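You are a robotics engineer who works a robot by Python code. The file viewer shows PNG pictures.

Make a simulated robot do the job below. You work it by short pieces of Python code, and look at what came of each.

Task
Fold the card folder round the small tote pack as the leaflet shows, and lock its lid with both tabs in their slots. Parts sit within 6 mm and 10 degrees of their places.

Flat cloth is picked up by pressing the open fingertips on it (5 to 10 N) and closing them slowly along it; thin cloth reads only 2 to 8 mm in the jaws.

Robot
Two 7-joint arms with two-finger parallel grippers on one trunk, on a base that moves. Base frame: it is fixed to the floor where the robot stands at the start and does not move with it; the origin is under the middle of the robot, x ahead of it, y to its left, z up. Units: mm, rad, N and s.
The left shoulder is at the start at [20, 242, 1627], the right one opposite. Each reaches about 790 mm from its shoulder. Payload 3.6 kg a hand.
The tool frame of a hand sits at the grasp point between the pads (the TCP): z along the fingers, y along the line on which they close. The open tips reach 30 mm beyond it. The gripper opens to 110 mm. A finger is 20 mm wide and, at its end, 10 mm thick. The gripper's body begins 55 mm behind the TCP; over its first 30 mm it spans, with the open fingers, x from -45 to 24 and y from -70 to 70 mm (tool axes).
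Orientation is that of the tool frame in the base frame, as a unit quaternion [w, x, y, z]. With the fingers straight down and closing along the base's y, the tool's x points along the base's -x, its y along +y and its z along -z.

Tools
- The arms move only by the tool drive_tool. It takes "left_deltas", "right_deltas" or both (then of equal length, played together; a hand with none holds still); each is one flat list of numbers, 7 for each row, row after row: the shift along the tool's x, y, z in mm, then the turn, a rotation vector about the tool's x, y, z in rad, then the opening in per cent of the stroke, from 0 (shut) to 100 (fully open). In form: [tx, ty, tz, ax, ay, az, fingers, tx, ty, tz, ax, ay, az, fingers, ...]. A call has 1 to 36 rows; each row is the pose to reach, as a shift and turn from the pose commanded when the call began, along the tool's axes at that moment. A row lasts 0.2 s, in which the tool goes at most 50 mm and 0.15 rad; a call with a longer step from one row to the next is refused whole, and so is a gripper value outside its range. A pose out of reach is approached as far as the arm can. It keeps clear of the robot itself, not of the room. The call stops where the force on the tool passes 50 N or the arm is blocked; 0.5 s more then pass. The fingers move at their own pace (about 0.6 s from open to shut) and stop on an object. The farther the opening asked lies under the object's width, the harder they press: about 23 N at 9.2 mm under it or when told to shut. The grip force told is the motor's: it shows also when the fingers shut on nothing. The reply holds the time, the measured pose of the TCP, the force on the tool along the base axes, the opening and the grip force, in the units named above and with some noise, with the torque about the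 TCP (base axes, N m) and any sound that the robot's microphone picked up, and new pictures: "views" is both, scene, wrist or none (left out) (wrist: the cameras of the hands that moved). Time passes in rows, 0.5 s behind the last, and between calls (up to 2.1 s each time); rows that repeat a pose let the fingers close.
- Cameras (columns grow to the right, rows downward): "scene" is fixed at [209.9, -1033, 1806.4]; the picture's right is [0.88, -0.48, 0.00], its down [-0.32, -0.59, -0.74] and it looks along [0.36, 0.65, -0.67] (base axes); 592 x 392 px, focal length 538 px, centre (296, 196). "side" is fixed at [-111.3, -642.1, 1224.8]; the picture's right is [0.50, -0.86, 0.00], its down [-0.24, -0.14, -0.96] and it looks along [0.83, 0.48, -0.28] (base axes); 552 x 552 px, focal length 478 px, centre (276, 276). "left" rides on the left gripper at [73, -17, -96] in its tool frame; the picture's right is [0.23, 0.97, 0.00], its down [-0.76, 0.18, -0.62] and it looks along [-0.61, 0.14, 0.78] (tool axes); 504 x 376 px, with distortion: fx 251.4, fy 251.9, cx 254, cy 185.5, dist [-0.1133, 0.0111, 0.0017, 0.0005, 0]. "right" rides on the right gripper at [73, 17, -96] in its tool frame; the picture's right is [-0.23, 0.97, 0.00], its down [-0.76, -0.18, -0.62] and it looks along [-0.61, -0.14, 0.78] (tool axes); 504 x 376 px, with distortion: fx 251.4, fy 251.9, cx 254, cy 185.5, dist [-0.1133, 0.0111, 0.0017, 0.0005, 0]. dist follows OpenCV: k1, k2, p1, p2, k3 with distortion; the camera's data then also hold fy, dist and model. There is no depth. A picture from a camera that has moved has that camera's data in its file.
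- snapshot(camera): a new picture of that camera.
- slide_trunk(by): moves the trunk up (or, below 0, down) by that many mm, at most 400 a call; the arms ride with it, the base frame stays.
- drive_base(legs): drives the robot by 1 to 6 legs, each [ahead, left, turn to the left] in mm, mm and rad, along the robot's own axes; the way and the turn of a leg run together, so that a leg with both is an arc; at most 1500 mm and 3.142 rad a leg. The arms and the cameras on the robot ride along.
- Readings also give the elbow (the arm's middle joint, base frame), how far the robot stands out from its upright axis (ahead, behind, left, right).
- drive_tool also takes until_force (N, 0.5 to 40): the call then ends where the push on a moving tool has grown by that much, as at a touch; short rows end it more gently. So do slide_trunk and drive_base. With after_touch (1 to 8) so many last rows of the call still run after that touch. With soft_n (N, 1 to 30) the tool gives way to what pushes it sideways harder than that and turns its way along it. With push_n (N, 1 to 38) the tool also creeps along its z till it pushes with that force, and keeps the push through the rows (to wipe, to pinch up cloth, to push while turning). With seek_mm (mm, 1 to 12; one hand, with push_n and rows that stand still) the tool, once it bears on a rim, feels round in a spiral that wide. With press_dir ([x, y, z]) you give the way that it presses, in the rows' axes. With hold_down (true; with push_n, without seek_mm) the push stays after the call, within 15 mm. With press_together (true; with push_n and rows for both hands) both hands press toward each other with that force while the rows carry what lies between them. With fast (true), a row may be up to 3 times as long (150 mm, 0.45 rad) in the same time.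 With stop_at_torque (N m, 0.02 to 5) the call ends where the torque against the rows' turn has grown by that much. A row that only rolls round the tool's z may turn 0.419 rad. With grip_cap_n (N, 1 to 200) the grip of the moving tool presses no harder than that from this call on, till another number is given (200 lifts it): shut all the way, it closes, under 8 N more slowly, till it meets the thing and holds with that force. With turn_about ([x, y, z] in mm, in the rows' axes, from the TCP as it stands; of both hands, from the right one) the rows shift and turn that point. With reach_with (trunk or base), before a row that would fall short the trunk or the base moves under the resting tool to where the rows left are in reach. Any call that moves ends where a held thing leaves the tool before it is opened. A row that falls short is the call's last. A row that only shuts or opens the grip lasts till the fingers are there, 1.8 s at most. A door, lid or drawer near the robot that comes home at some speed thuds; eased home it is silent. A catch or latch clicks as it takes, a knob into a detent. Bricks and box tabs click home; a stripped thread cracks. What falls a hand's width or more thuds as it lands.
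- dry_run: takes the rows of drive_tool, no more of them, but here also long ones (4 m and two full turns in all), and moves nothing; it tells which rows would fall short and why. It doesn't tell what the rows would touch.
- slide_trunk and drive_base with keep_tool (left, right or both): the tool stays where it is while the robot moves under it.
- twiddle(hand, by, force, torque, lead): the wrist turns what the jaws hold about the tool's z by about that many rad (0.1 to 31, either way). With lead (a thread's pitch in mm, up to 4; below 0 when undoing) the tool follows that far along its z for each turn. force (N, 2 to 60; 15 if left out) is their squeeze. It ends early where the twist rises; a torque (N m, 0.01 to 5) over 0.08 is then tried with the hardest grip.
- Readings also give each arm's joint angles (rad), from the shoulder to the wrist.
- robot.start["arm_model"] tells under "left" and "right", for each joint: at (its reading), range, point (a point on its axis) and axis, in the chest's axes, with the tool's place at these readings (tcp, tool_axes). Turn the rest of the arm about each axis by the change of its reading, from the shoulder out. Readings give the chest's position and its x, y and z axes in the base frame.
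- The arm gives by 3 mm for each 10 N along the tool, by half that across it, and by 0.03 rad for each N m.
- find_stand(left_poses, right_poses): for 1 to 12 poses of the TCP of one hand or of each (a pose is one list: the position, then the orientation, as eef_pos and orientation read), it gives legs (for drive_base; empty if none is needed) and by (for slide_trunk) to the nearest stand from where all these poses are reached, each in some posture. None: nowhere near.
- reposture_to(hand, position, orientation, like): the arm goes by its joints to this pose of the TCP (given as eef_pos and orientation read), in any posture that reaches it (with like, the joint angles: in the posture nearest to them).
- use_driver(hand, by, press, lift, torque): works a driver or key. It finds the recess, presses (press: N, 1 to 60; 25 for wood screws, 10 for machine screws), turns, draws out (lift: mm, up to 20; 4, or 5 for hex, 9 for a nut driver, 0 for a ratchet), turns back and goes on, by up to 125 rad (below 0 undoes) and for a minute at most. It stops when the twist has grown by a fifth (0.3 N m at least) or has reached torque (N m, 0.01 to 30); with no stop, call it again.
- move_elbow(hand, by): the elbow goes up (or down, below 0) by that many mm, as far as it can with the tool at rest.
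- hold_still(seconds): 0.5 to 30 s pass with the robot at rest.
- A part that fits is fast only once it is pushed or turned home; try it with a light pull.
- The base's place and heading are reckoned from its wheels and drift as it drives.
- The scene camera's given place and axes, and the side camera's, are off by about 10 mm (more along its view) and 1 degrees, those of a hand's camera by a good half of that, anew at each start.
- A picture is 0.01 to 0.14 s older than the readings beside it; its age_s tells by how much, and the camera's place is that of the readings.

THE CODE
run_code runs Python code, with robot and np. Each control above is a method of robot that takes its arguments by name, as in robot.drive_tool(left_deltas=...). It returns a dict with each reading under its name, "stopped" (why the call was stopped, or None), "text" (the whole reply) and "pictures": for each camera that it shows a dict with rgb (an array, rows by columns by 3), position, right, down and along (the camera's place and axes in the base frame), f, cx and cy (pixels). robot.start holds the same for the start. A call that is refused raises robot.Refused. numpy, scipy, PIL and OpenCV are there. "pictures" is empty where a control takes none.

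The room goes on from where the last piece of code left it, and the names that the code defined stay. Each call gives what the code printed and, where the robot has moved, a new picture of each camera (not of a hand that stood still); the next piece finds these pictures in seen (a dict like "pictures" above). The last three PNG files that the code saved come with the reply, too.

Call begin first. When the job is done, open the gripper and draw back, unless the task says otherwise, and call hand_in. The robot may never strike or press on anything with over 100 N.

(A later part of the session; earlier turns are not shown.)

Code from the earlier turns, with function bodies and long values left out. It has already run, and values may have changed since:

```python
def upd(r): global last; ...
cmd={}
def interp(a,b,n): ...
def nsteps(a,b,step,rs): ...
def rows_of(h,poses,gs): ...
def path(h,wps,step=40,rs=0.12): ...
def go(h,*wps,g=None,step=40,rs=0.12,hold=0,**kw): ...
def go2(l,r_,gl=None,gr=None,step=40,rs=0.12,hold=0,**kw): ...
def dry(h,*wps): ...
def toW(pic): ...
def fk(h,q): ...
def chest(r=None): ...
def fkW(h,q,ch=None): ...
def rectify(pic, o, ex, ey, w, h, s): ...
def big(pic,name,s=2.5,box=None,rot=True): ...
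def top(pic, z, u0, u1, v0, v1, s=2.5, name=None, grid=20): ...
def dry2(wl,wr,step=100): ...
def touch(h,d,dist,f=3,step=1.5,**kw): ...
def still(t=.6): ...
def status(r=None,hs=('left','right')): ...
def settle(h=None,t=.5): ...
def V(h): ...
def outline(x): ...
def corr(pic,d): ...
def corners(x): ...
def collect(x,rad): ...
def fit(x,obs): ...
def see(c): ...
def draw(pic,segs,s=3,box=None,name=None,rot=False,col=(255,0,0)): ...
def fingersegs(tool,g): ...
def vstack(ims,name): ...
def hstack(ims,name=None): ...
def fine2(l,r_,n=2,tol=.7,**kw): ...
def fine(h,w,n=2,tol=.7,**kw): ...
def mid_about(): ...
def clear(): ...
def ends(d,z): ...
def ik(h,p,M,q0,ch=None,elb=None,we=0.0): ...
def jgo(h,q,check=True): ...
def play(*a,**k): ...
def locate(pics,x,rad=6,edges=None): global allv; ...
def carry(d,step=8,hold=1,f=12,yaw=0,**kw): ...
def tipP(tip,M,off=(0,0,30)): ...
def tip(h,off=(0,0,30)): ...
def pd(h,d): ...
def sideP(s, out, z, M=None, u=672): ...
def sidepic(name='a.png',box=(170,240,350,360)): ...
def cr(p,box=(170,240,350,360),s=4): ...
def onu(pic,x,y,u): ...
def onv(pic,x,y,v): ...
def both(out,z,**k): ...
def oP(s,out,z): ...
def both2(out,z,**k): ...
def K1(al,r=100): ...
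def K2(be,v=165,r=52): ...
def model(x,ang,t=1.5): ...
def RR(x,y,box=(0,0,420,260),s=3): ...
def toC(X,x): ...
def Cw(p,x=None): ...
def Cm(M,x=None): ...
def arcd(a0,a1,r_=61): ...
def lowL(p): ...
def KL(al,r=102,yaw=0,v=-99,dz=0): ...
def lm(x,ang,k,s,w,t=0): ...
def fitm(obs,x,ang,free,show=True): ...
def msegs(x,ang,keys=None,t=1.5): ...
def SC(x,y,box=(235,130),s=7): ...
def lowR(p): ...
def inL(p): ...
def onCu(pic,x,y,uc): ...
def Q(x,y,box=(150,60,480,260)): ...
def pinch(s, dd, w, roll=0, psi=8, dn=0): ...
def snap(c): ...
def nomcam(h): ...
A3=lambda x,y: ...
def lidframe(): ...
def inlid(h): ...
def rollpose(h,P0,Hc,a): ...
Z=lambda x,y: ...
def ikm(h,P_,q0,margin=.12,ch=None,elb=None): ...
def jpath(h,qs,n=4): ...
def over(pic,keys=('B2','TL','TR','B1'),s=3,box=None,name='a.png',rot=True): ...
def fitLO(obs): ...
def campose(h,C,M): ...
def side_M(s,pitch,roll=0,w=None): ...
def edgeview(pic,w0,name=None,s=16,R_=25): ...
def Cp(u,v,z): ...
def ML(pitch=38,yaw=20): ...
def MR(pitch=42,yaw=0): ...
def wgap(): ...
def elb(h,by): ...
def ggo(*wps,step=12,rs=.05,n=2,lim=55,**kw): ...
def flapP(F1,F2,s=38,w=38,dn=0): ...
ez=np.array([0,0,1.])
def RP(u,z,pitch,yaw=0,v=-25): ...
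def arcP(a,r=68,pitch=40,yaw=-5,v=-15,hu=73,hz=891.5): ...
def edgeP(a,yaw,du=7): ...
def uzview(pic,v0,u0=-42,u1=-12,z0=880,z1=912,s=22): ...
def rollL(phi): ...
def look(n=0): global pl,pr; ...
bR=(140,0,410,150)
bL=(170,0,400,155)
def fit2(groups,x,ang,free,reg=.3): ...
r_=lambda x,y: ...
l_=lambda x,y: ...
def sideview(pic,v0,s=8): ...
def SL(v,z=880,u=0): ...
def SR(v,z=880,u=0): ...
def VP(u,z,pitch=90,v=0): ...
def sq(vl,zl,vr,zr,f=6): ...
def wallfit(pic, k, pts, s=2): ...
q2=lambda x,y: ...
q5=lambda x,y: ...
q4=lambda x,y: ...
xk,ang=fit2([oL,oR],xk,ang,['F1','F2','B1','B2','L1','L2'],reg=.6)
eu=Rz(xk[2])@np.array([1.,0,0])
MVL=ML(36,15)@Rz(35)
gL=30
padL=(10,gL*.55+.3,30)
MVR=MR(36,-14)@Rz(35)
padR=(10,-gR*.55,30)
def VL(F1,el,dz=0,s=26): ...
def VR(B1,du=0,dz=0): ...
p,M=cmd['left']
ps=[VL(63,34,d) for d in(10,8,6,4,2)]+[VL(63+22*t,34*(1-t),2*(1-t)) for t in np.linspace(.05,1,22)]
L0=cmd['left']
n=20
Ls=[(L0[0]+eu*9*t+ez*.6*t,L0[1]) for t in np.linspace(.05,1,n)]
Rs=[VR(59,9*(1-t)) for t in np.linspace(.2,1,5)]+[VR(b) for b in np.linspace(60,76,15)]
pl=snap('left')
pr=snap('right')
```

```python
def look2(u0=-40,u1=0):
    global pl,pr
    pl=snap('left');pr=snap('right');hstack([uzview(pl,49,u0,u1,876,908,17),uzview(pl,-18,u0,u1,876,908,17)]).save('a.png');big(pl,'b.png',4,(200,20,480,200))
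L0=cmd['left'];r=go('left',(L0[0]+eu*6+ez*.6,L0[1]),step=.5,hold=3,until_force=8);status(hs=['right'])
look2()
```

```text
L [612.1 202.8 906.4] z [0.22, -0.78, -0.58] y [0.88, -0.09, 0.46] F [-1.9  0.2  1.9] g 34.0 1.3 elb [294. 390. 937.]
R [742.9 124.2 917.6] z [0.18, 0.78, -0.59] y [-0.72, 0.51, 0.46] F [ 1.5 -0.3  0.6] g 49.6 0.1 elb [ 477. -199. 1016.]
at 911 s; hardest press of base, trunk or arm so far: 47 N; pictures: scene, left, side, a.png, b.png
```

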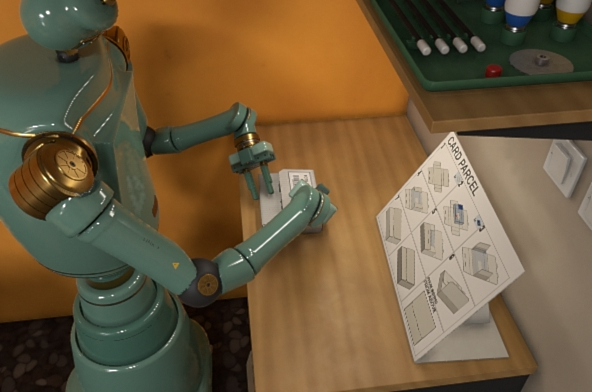

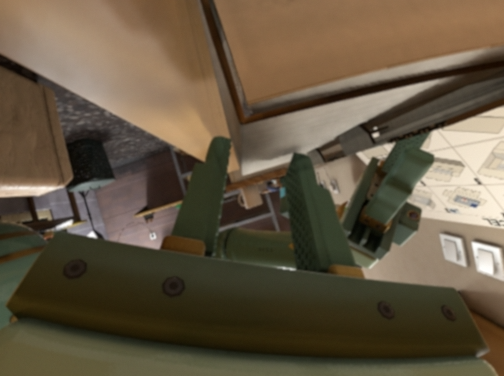

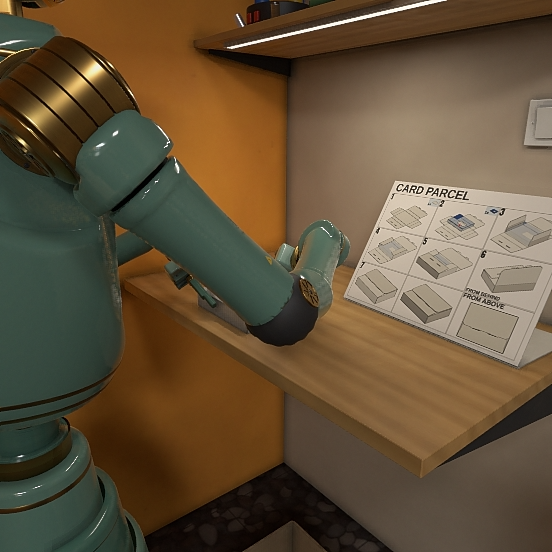

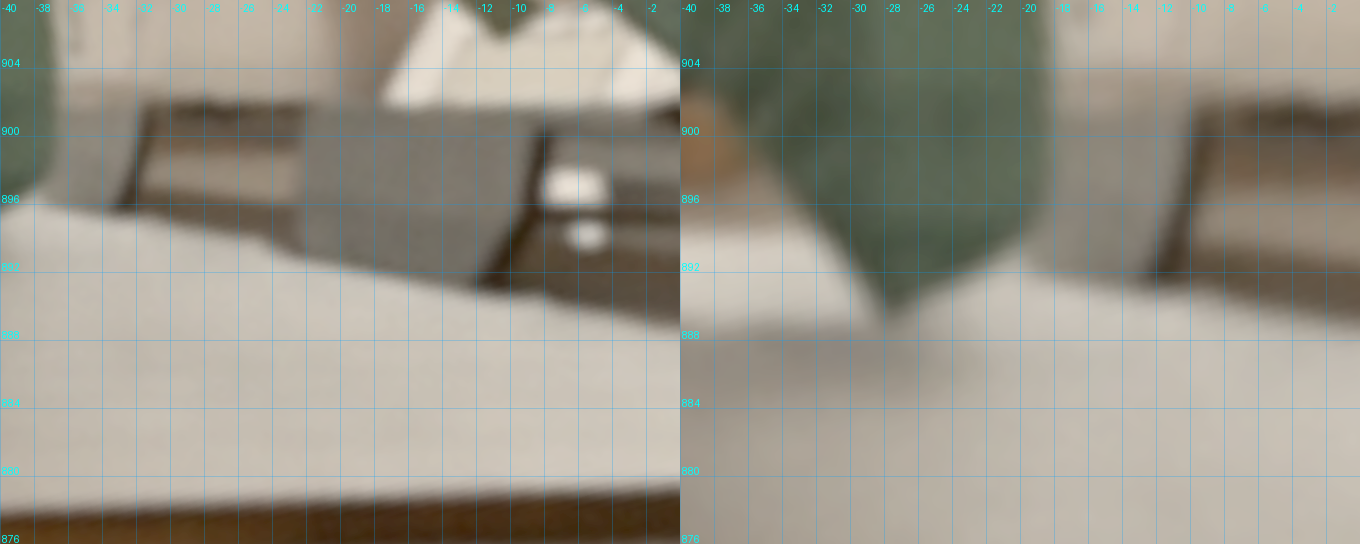

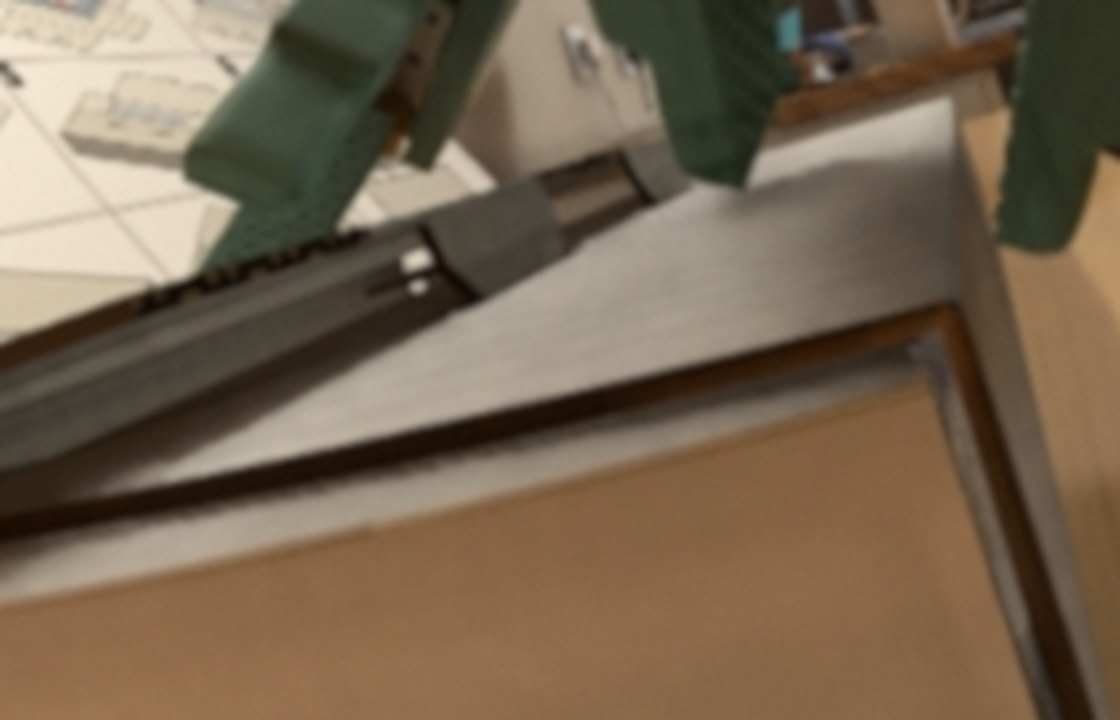

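```python
def gam(pic,box,s,g=.6): return cr(pic,box,s).rotate(180).point(lambda x:int(255*(x/255)**g))
gam(pl,(290,105,400,180),11).save('a.png');big(pr,'b.png',2.5);big(pl,'c.png',2.5)
```

```text
at 911 s; hardest press of base, trunk or arm so far: 47 N; pictures: a.png, b.png, c.png
```

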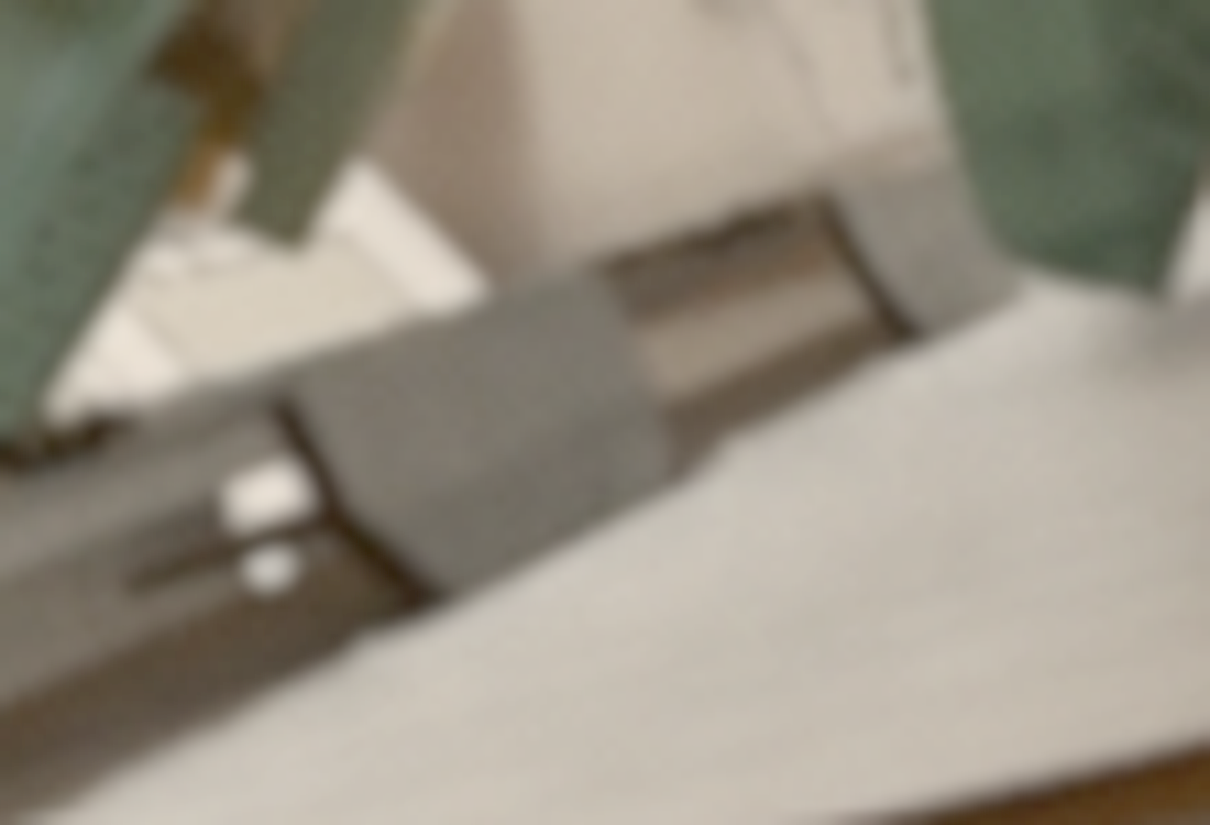

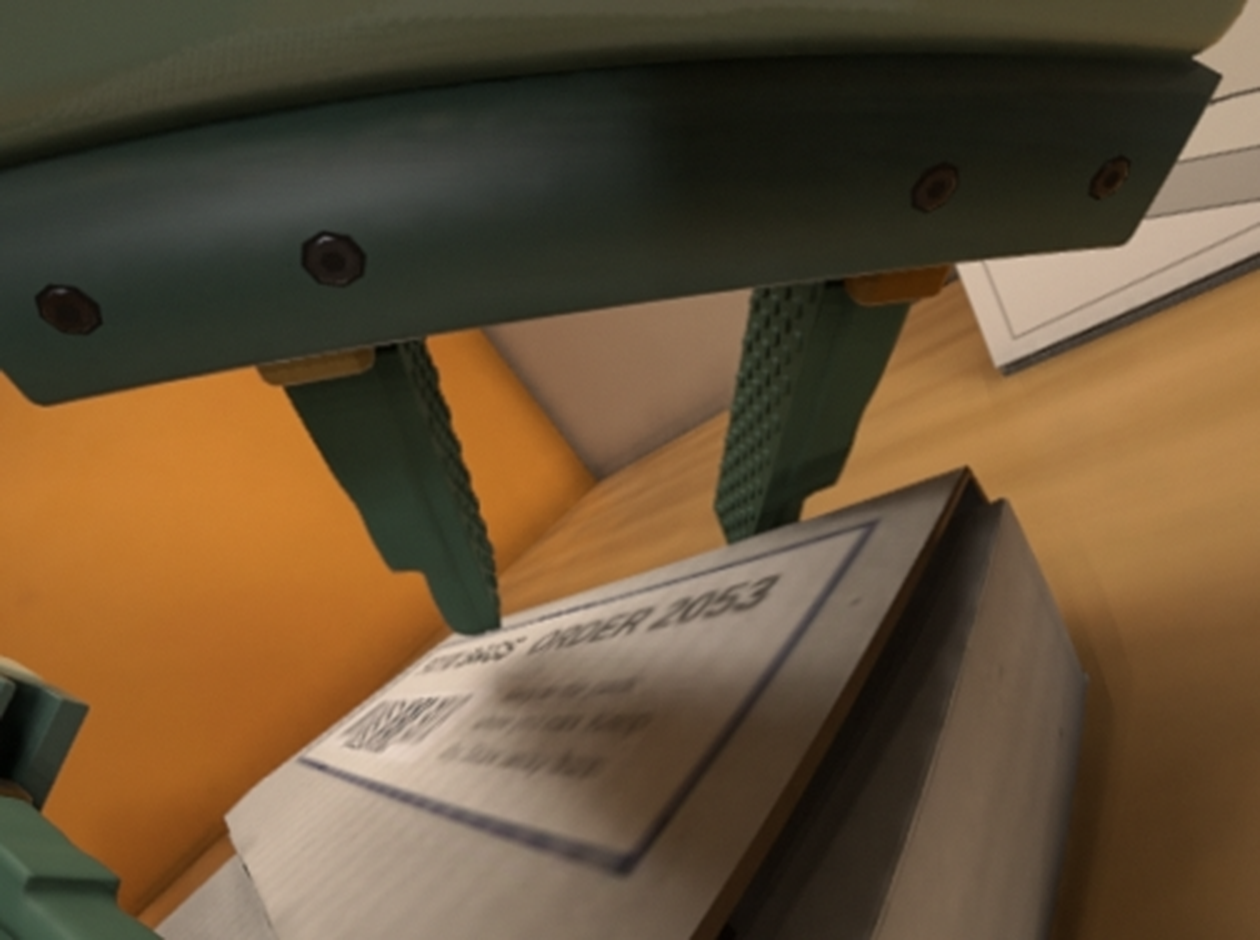

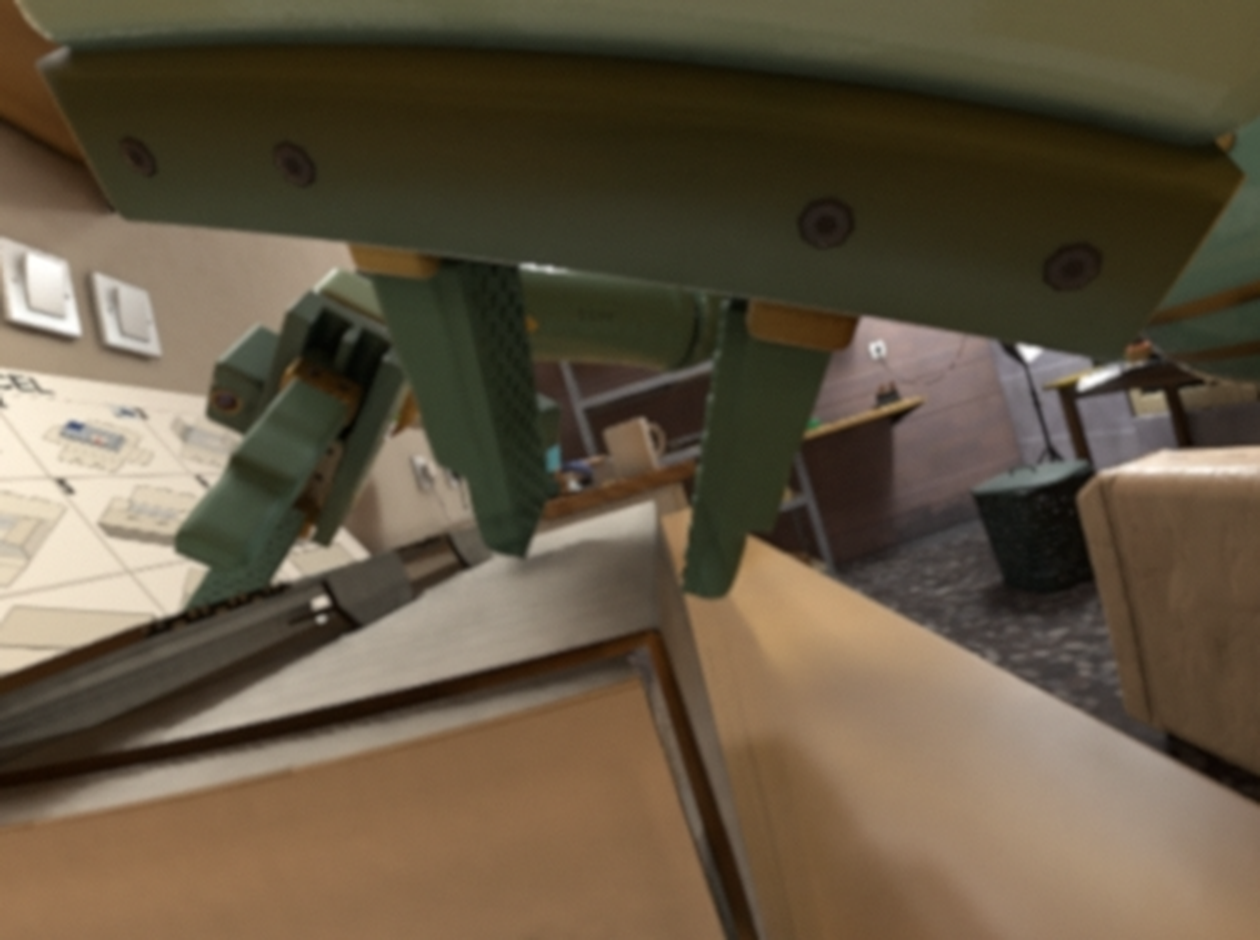

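```python
p,M=cmd['right'];zc=M[:,2];k=(zc@eu)/(-zc[2]);dn=-ez+eu*k;print(k)
r=go('right',(p+dn*9,M),step=.8,hold=2,until_force=5)
look2();big(pr,'c.png',2.5);print(toC(tip('right',(10,25,30)),xk))
```

```text
0.33297692326949746
R [747.6 125.3 910.1] z [0.18, 0.78, -0.59] y [-0.72, 0.51, 0.46] F [ 0.8 -0.2  1.6] g 50.0 0.0 elb [ 477. -196. 1015.]
[ 55.  -15.3 897.2]
at 914 s; hardest press of base, trunk or arm so far: 47 N; pictures: scene, right, side, a.png, b.png, c.png
```

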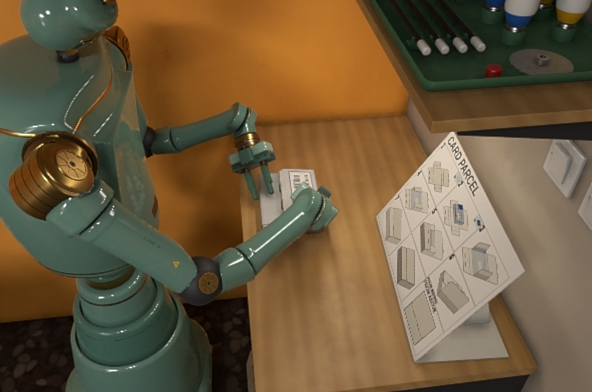

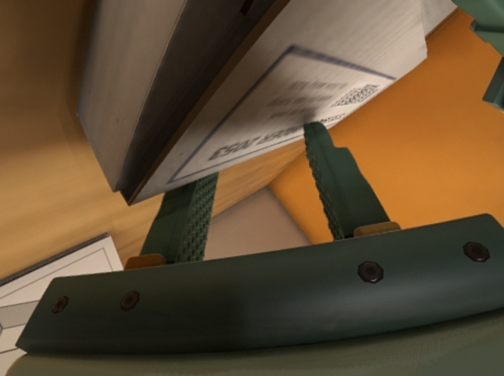

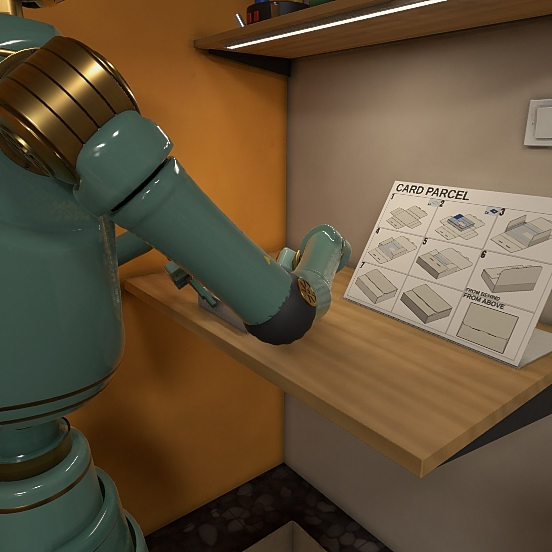

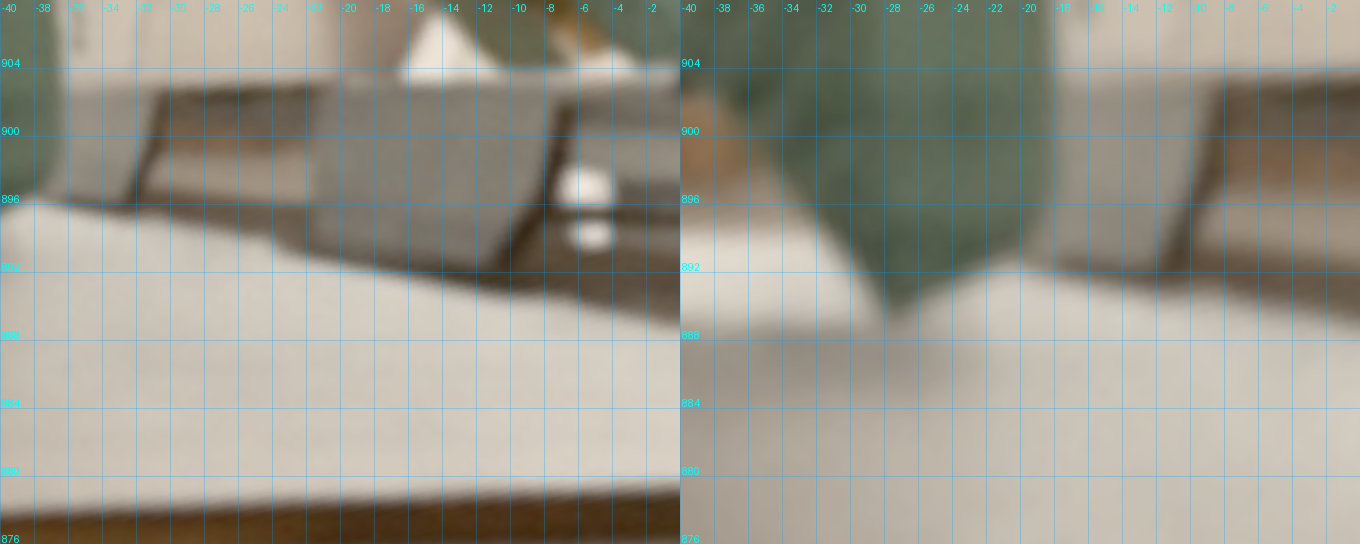

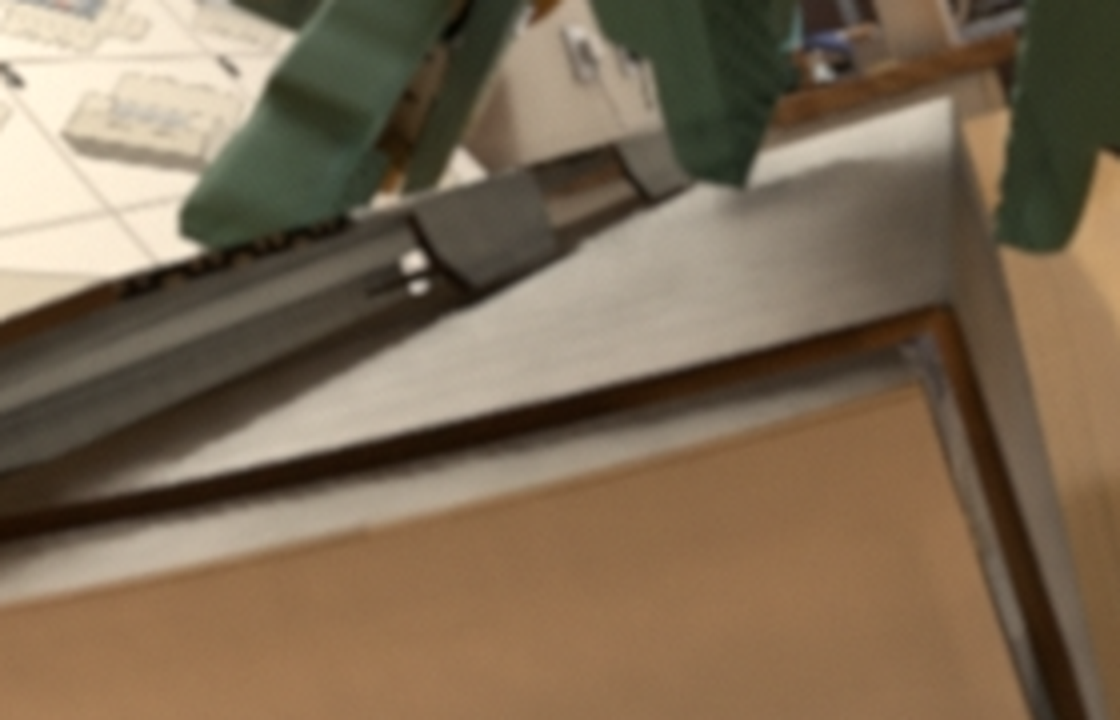

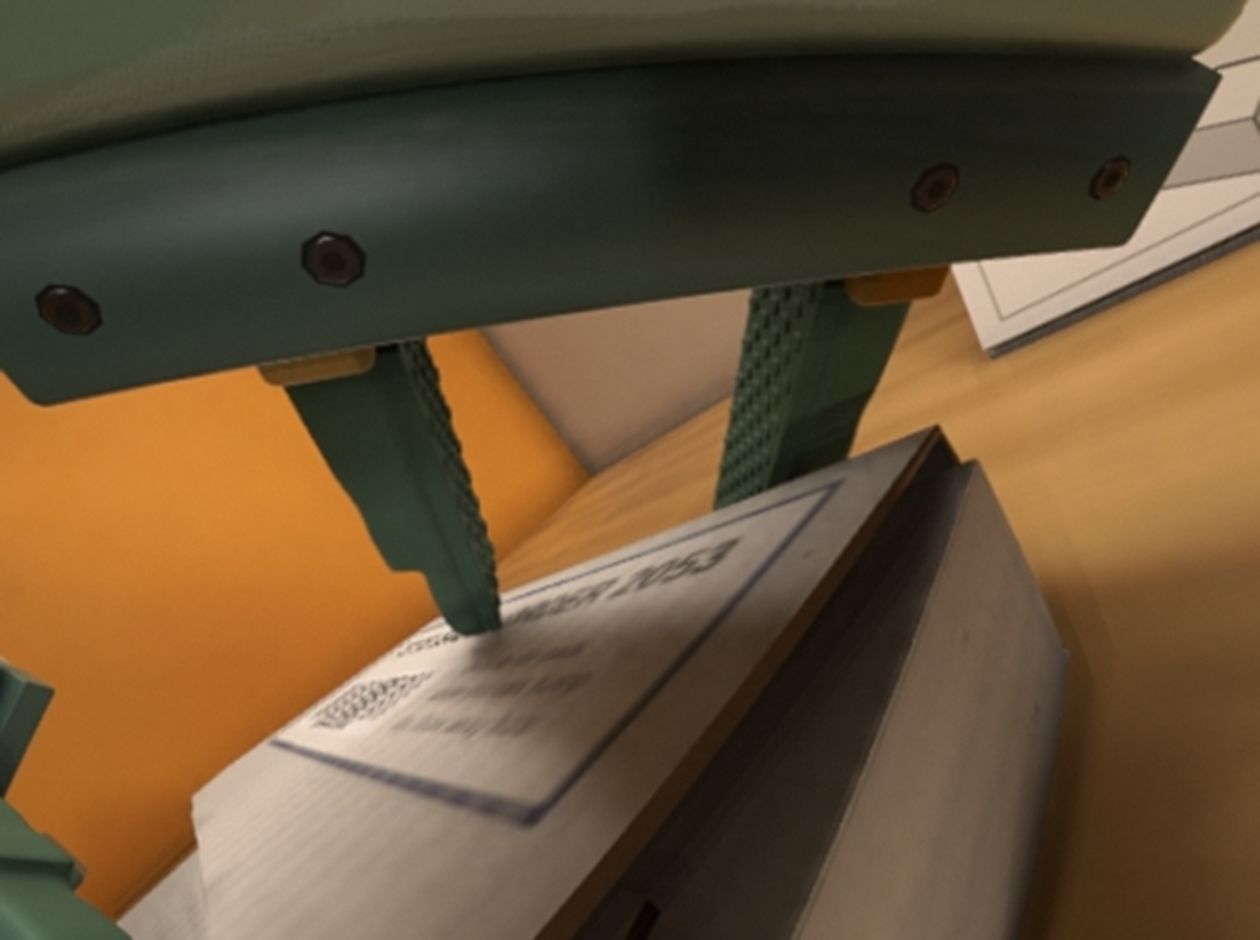

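```python
p,M=cmd['right']
r=go('right',(p-ez*5.5+eu*1.0,M),step=.35,hold=2,until_force=4)
look2();print(toC(tip('right',(10,25,30)),xk))
```

```text
R [747.5 127.  904.8] z [0.18, 0.79, -0.59] y [-0.72, 0.51, 0.47] F [-1.3 -0.   3.2] g 49.9 1.1 elb [ 481. -189. 1014.]
  > heard: click, click
[ 54.9 -13.5 892.2]
at 917 s; hardest press of base, trunk or arm so far: 47 N; pictures: scene, right, side, a.png, b.png
```

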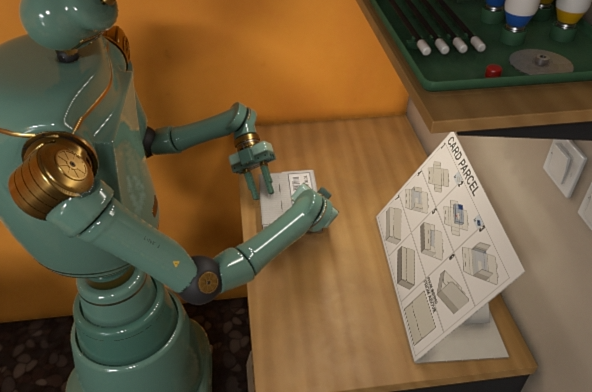

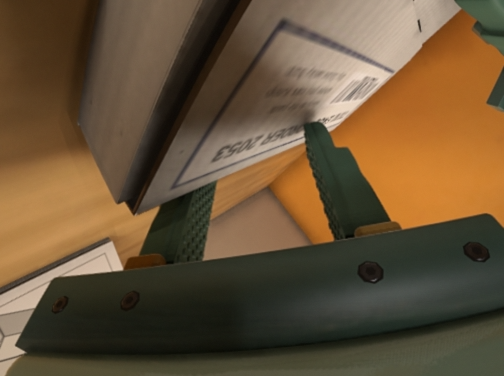

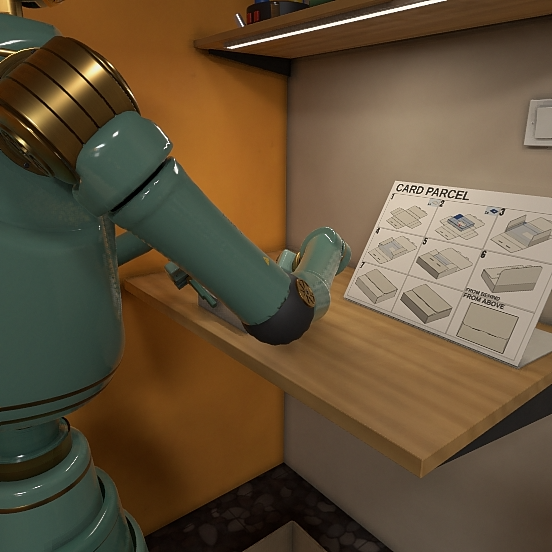

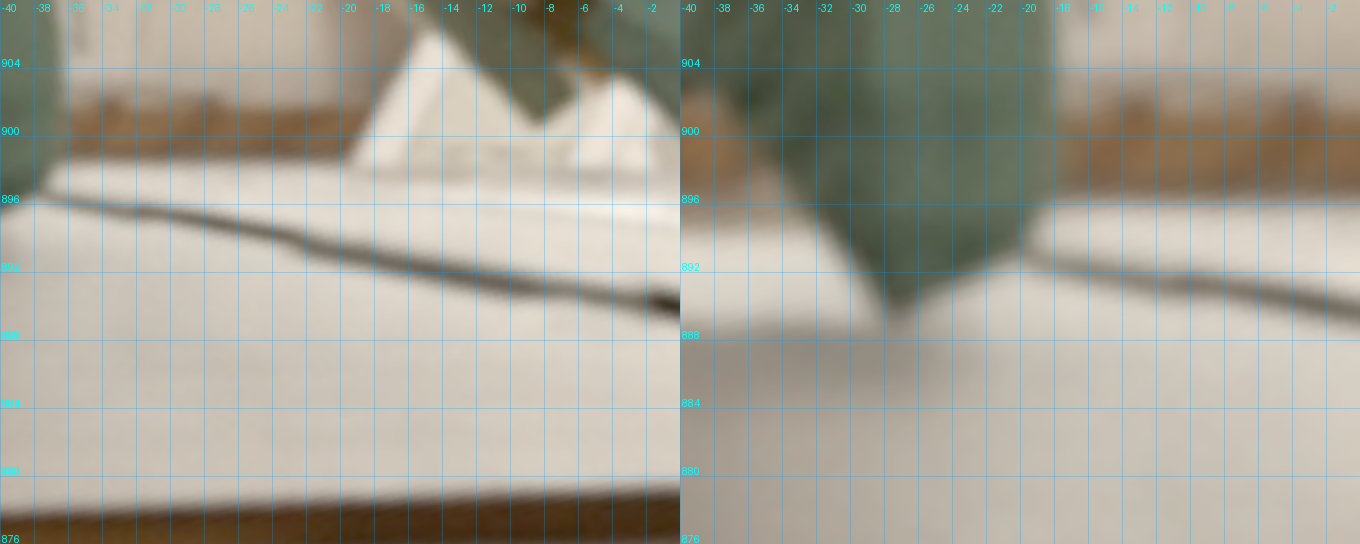

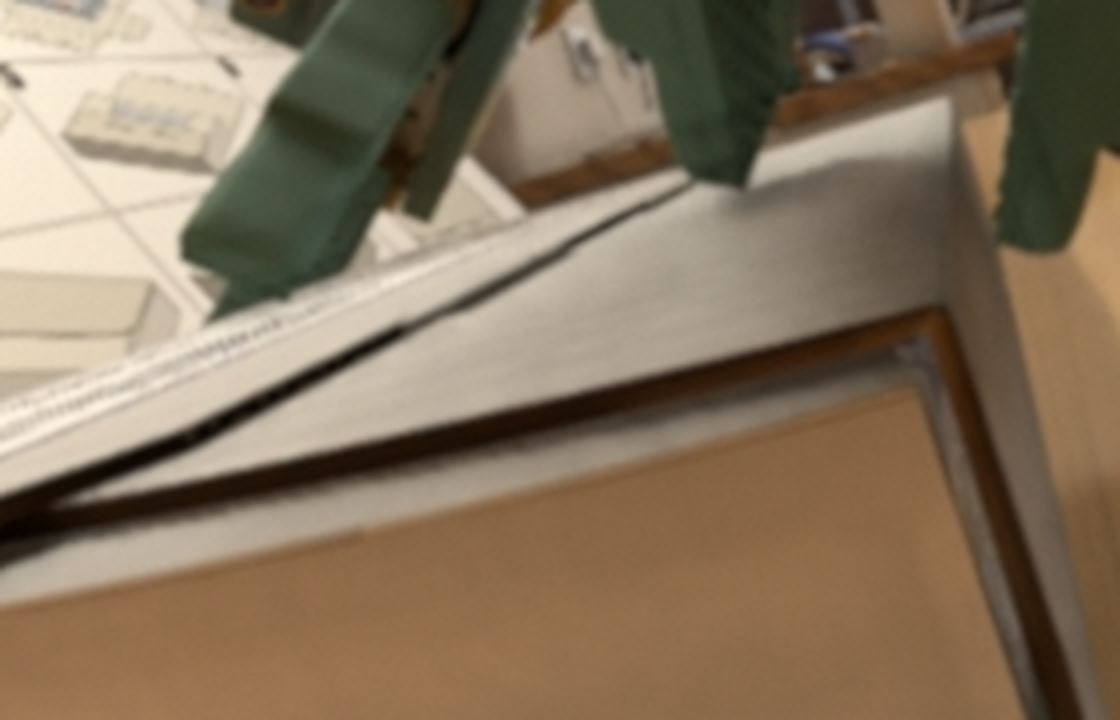

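```python
p,M=cmd['left'];go('left',(p-eu*3+ez*1.5,M),(p+ez*18-eu*7,M),step=1)
p,M=cmd['right'];go('right',(p+eu*3+ez*.5,M),(p+eu*7+ez*8,M),(p+eu*10+ez*35,M),step=1)
xk[0]+=11
go('right',RP(40,940,40,-5,-70),RP(5,925,34,0,-125),step=12,rs=.06,g=0)
ggo(tipP(Cp(-60,60,935),ML(38,10),(10,0,30)),tipP(Cp(-20,105,935),ML(40,5),(10,0,30)),step=12,rs=.06,lim=50);clear()
settle()
pr=snap('right');pl=snap('left');big(pr,'a.png',5,bR);big(pl,'b.png',6,bL)
```

```text
L [603.9 201.1 925.8] z [0.23, -0.78, -0.58] y [0.88, -0.09, 0.47] F [0.  0.7 0.1] g 33.1 0.0 elb [294. 394. 938.]
R [759.  126.1 938.6] z [0.18, 0.79, -0.59] y [-0.73, 0.51, 0.46] F [-0.   0.3 -0.2] g 49.6 0.1 elb [ 491. -197. 1026.]
R [702.1  28.2 952.2] z [-0.01, 0.83, -0.56] y [-1.0, -0.02, -0.01] F [-0.5 -1.2 -0.6] g 0.2 5.9 elb [ 459. -278. 1026.]
[303. 411. 940.] 94; [311. 420. 948.] 81; [316. 435. 949.] 65; [327. 451. 958.] 47; elbow left -25 None [328. 368. 936.] gap 120
[338. 391. 942.] 109; [349. 402. 950.] 96; [366. 417. 958.] 80; [378. 428. 964.] 67; 
L [659.5 293.5 961.2] z [0.08, -0.77, -0.64] y [0.99, 0.11, -0.0] F [-0.3  0.3  0.5] g 33.1 0.0 elb [378. 428. 964.]
left elbow rel [ 130.  341. -280.] dist 365 | right elbow rel [ 211. -365. -218.] dist 422 | base [216.  89.] wall gap 67
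at 943 s; hardest press of base, trunk or arm so far: 47 N; pictures: scene, right, left, side, a.png, b.png
```

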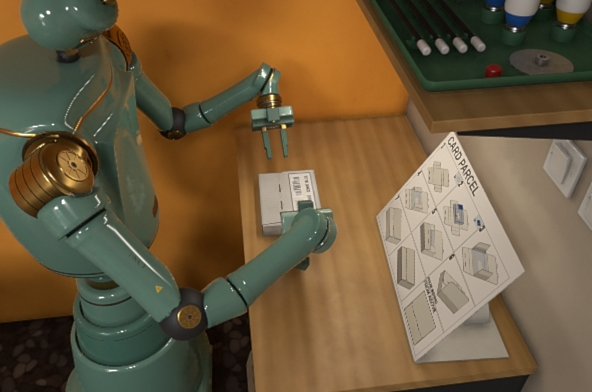

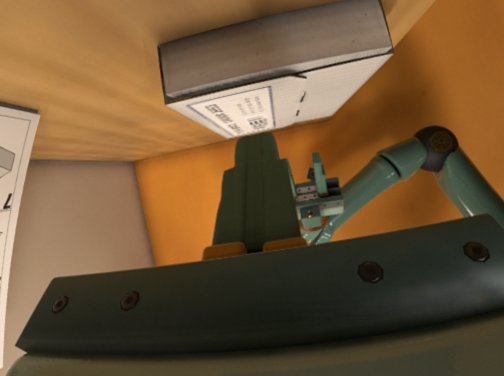

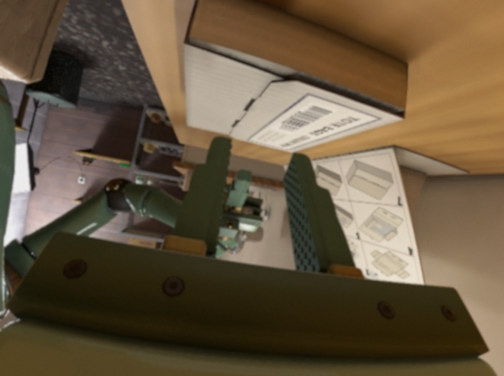

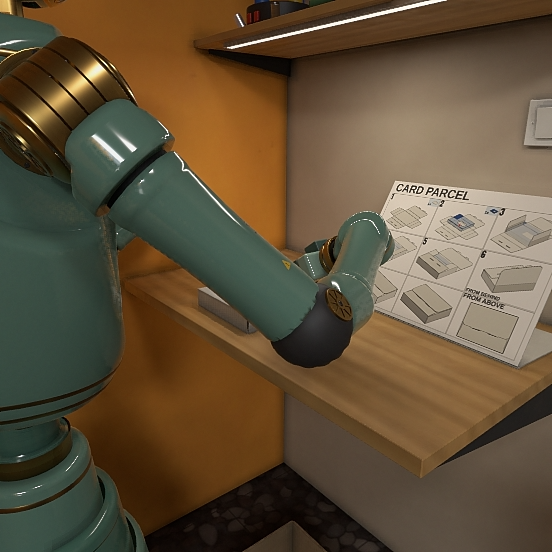

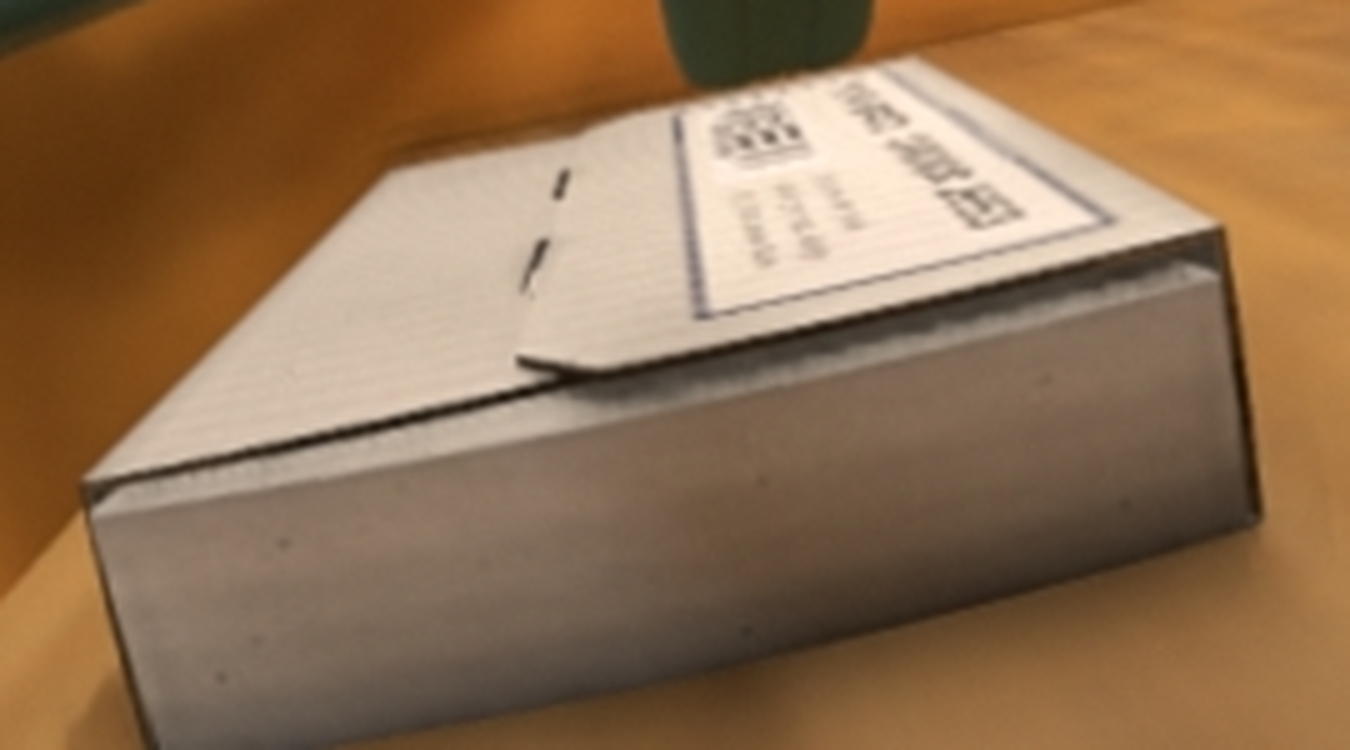

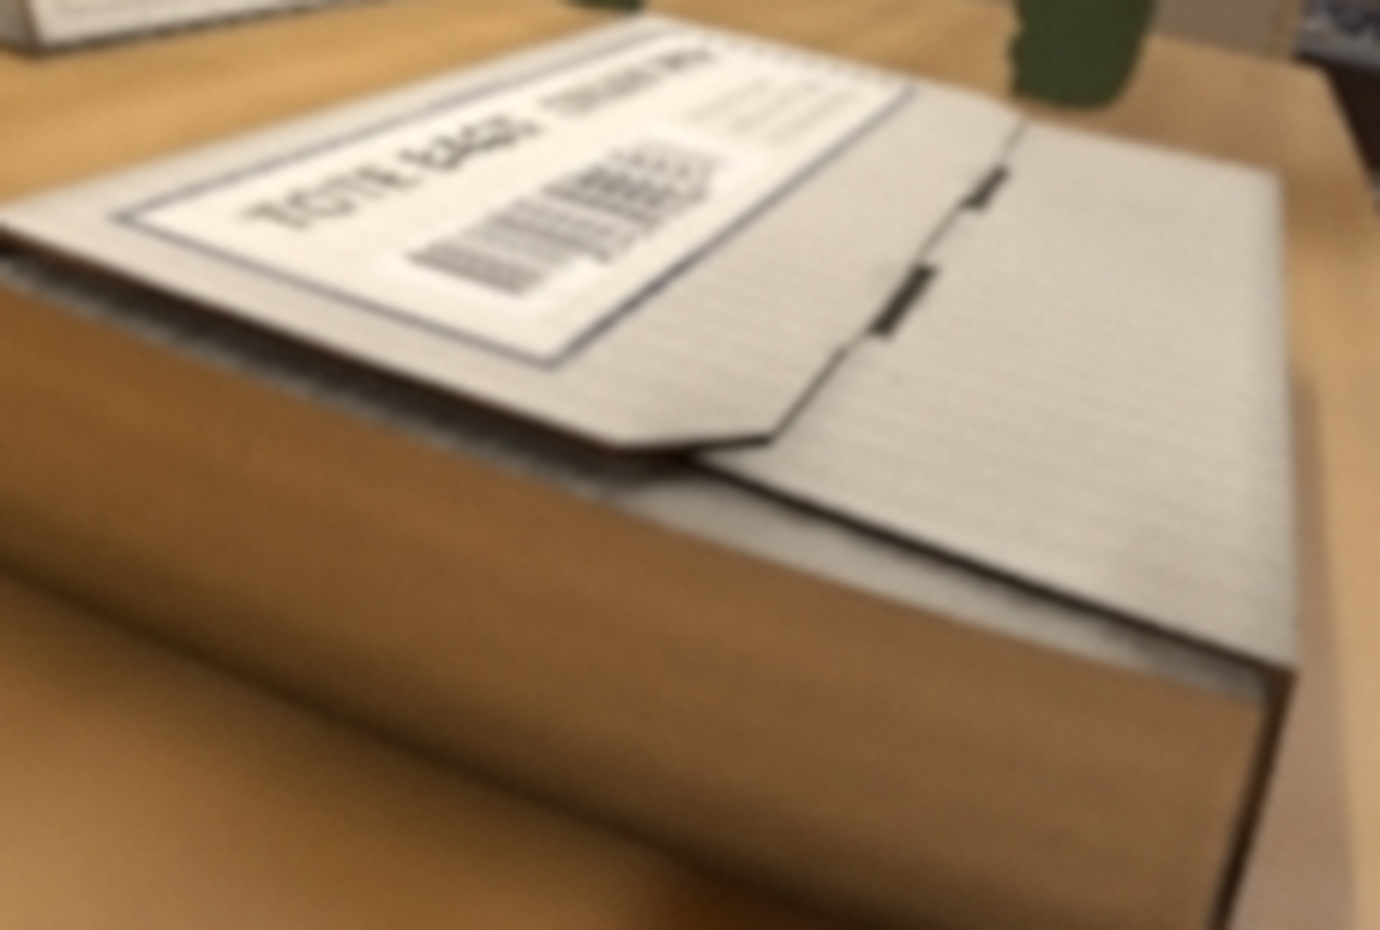

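```python
big(pl,'b.png',10,(360,40,440,140))
oR=[(pr,*r_(518,355),'B2',96,-86.6,.75),(pr,*r_(596,370),'B2',83.6,-99,.75),(pr,*r_(1225,224),'B2',0,-99,.75),(pr,*r_(915,58),'B2',0,99,.75),(pr,*r_(80,480),'F2',0,-99,.75),(pr,*r_(390,172),'F2',0,99,.75),(pr,*r_(1262,522),'B1',0,-99,.75),(pr,*r_(92,520),'R1',35.6,-72.5,.75),(pr,*r_(1220,280),'R1',35.6,72.5,.75)]
oL=[(pl,*l_(768,433),'B2',96,86.6,.75),(pl,*l_(618,446),'B2',83.6,99,.75),(pl,*l_(650,14),'B2',0,-99,.75),(pl,*l_(1026,118),'B2',96,-86.6,.75),(pl,*l_(1299,671),'F2',0,99,.75),(pl,*l_(1278,176),'F2',0,-99,.75),(pl,*l_(1262,712),'L1',35.6,-72.5,.75)]
ang.update(B1=88,B2=91,F1=90,F2=90,R1=84,L1=84,R2=95,L2=95)
xk,ang=fit2([oR,oL],xk,ang,['B1','B2','F1','R1','L1'])
vstack([sideview(pr,-99),sideview(pl,99)],'a.png')
```

```text
[682.3 172.5  -0.4] {'B1': (87.1, 0.5), 'B2': (92.6, 0.5), 'F1': (89.0, 0.6), 'R1': (85.0, 1.1), 'L1': (88.0, 1.4)} [[ 0.8 -0.3 -1.3  0.3  0.1  0.1]
 [-0.8  0.3 -0.6 -0.4 -0.2 -0.1]] res [ 0.7 -0.1 -1.1  0.   0.2 -0.7 -0.2 -0.4  0.3 -0.  -0.3  0.4 -0.3  1.   0.3 -0.   0.4 -0.1 -0.8 -0.1  0.2  0.2  1.1  0.  -0.3 -0.2  0.4 -0.  -0.6  0.1  0.1
  0. ]
at 943 s; hardest press of base, trunk or arm so far: 47 N; pictures: b.png, a.png
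```

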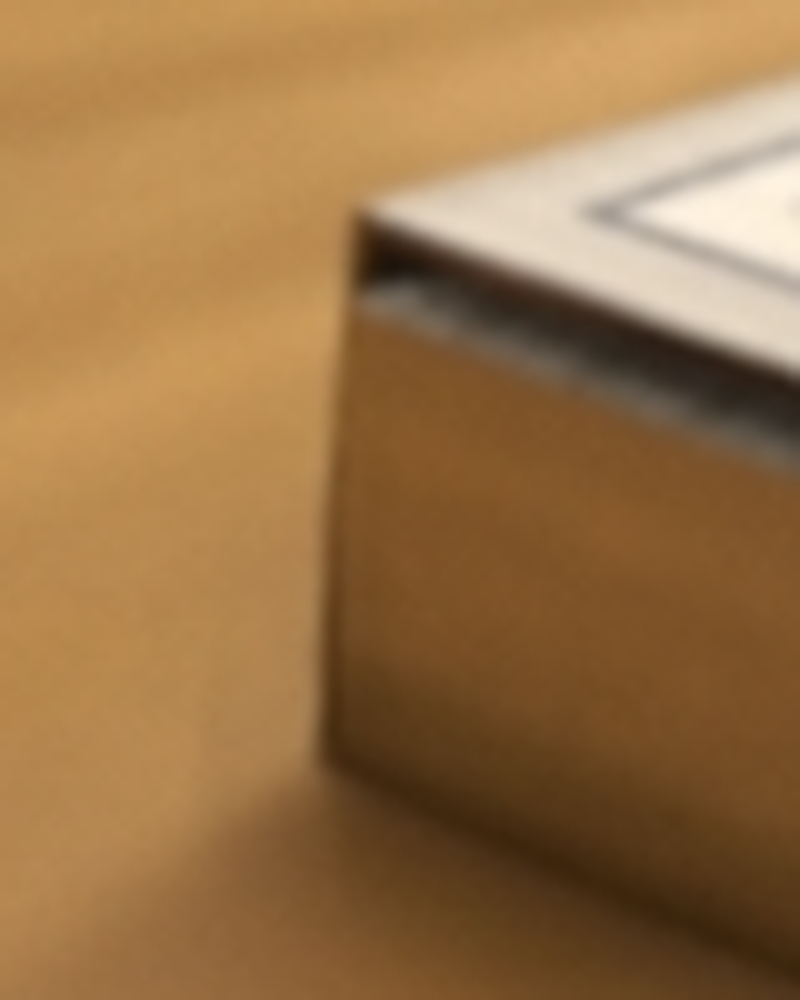

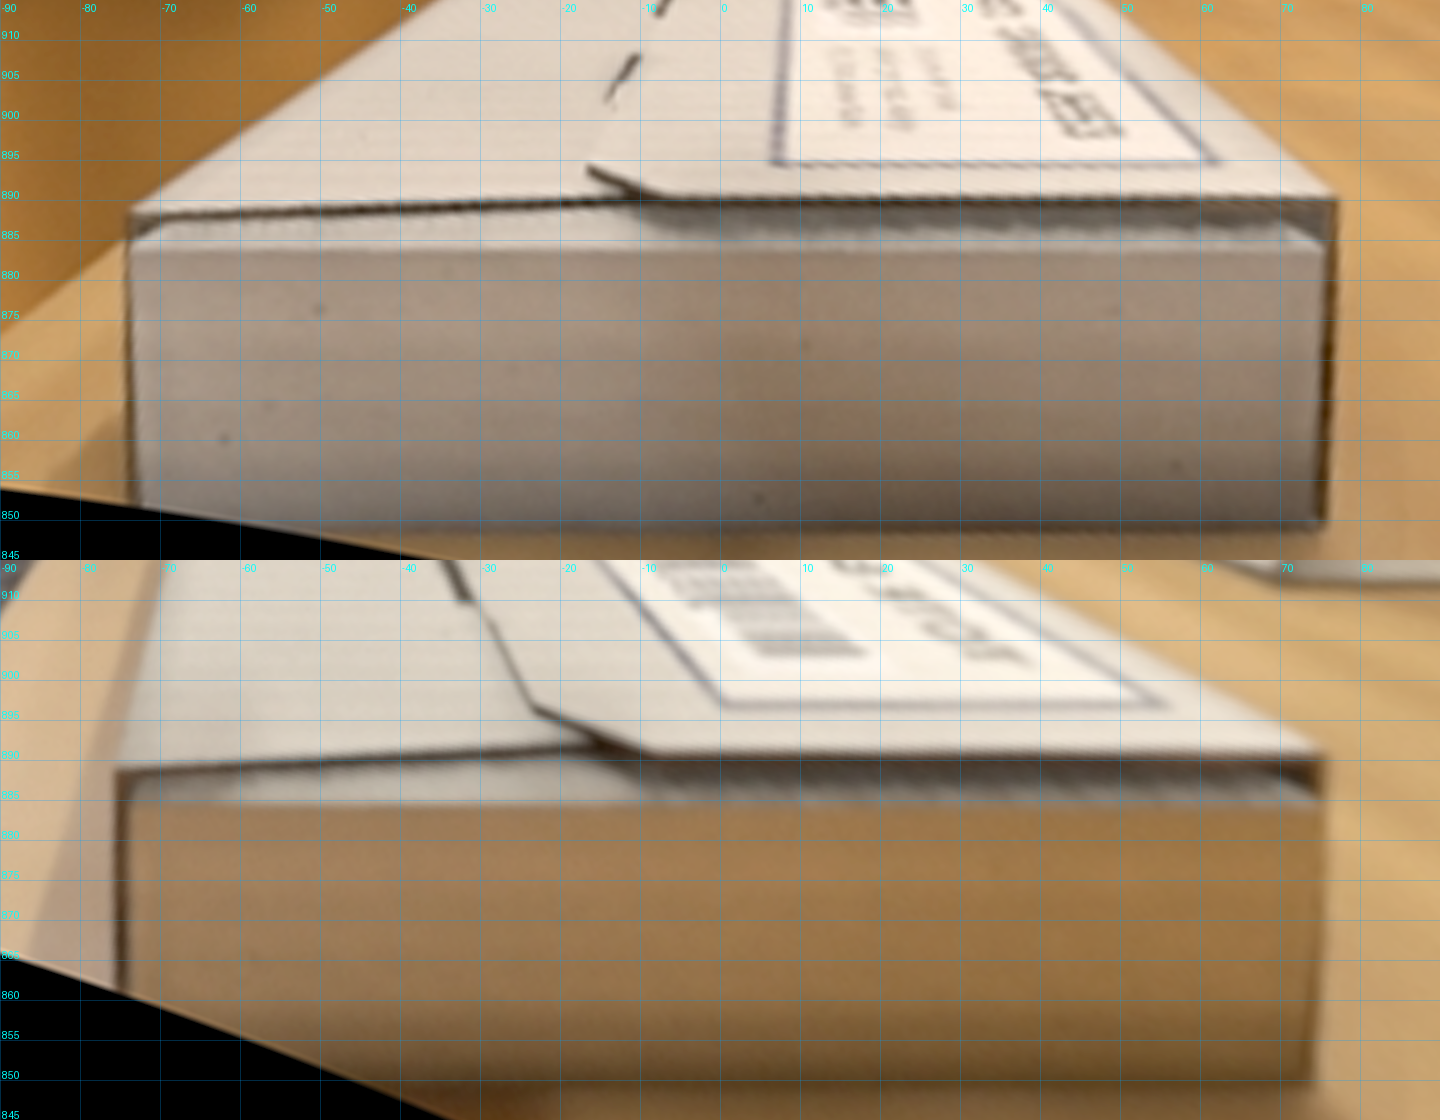

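```python
a0=sideview(pl,99)
for i in range(2):
    r=upd(robot.hold_still(seconds=30));print([l for l in r['text'].split('\n') if 'heard' in l])
pl=snap('left');pr=snap('right');vstack([a0,sideview(pl,99)],'a.png')
go('right',RP(0,960,40,0,-110),RP(-5,1000,62,0,-40),g=100,step=15,rs=.07);settle('right')
pr=snap('right');big(pr,'b.png',2.5)
```

```text
[]
[]
R [ 685.4  128.4 1029.7] z [0.01, 0.48, -0.88] y [-1.0, 0.02, 0.0] F [ 0.5  0.9 -0.1] g 110.2 0.0 elb [ 548. -206. 1118.]
at 1006 s; hardest press of base, trunk or arm so far: 47 N; pictures: scene, right, side, a.png, b.png
```

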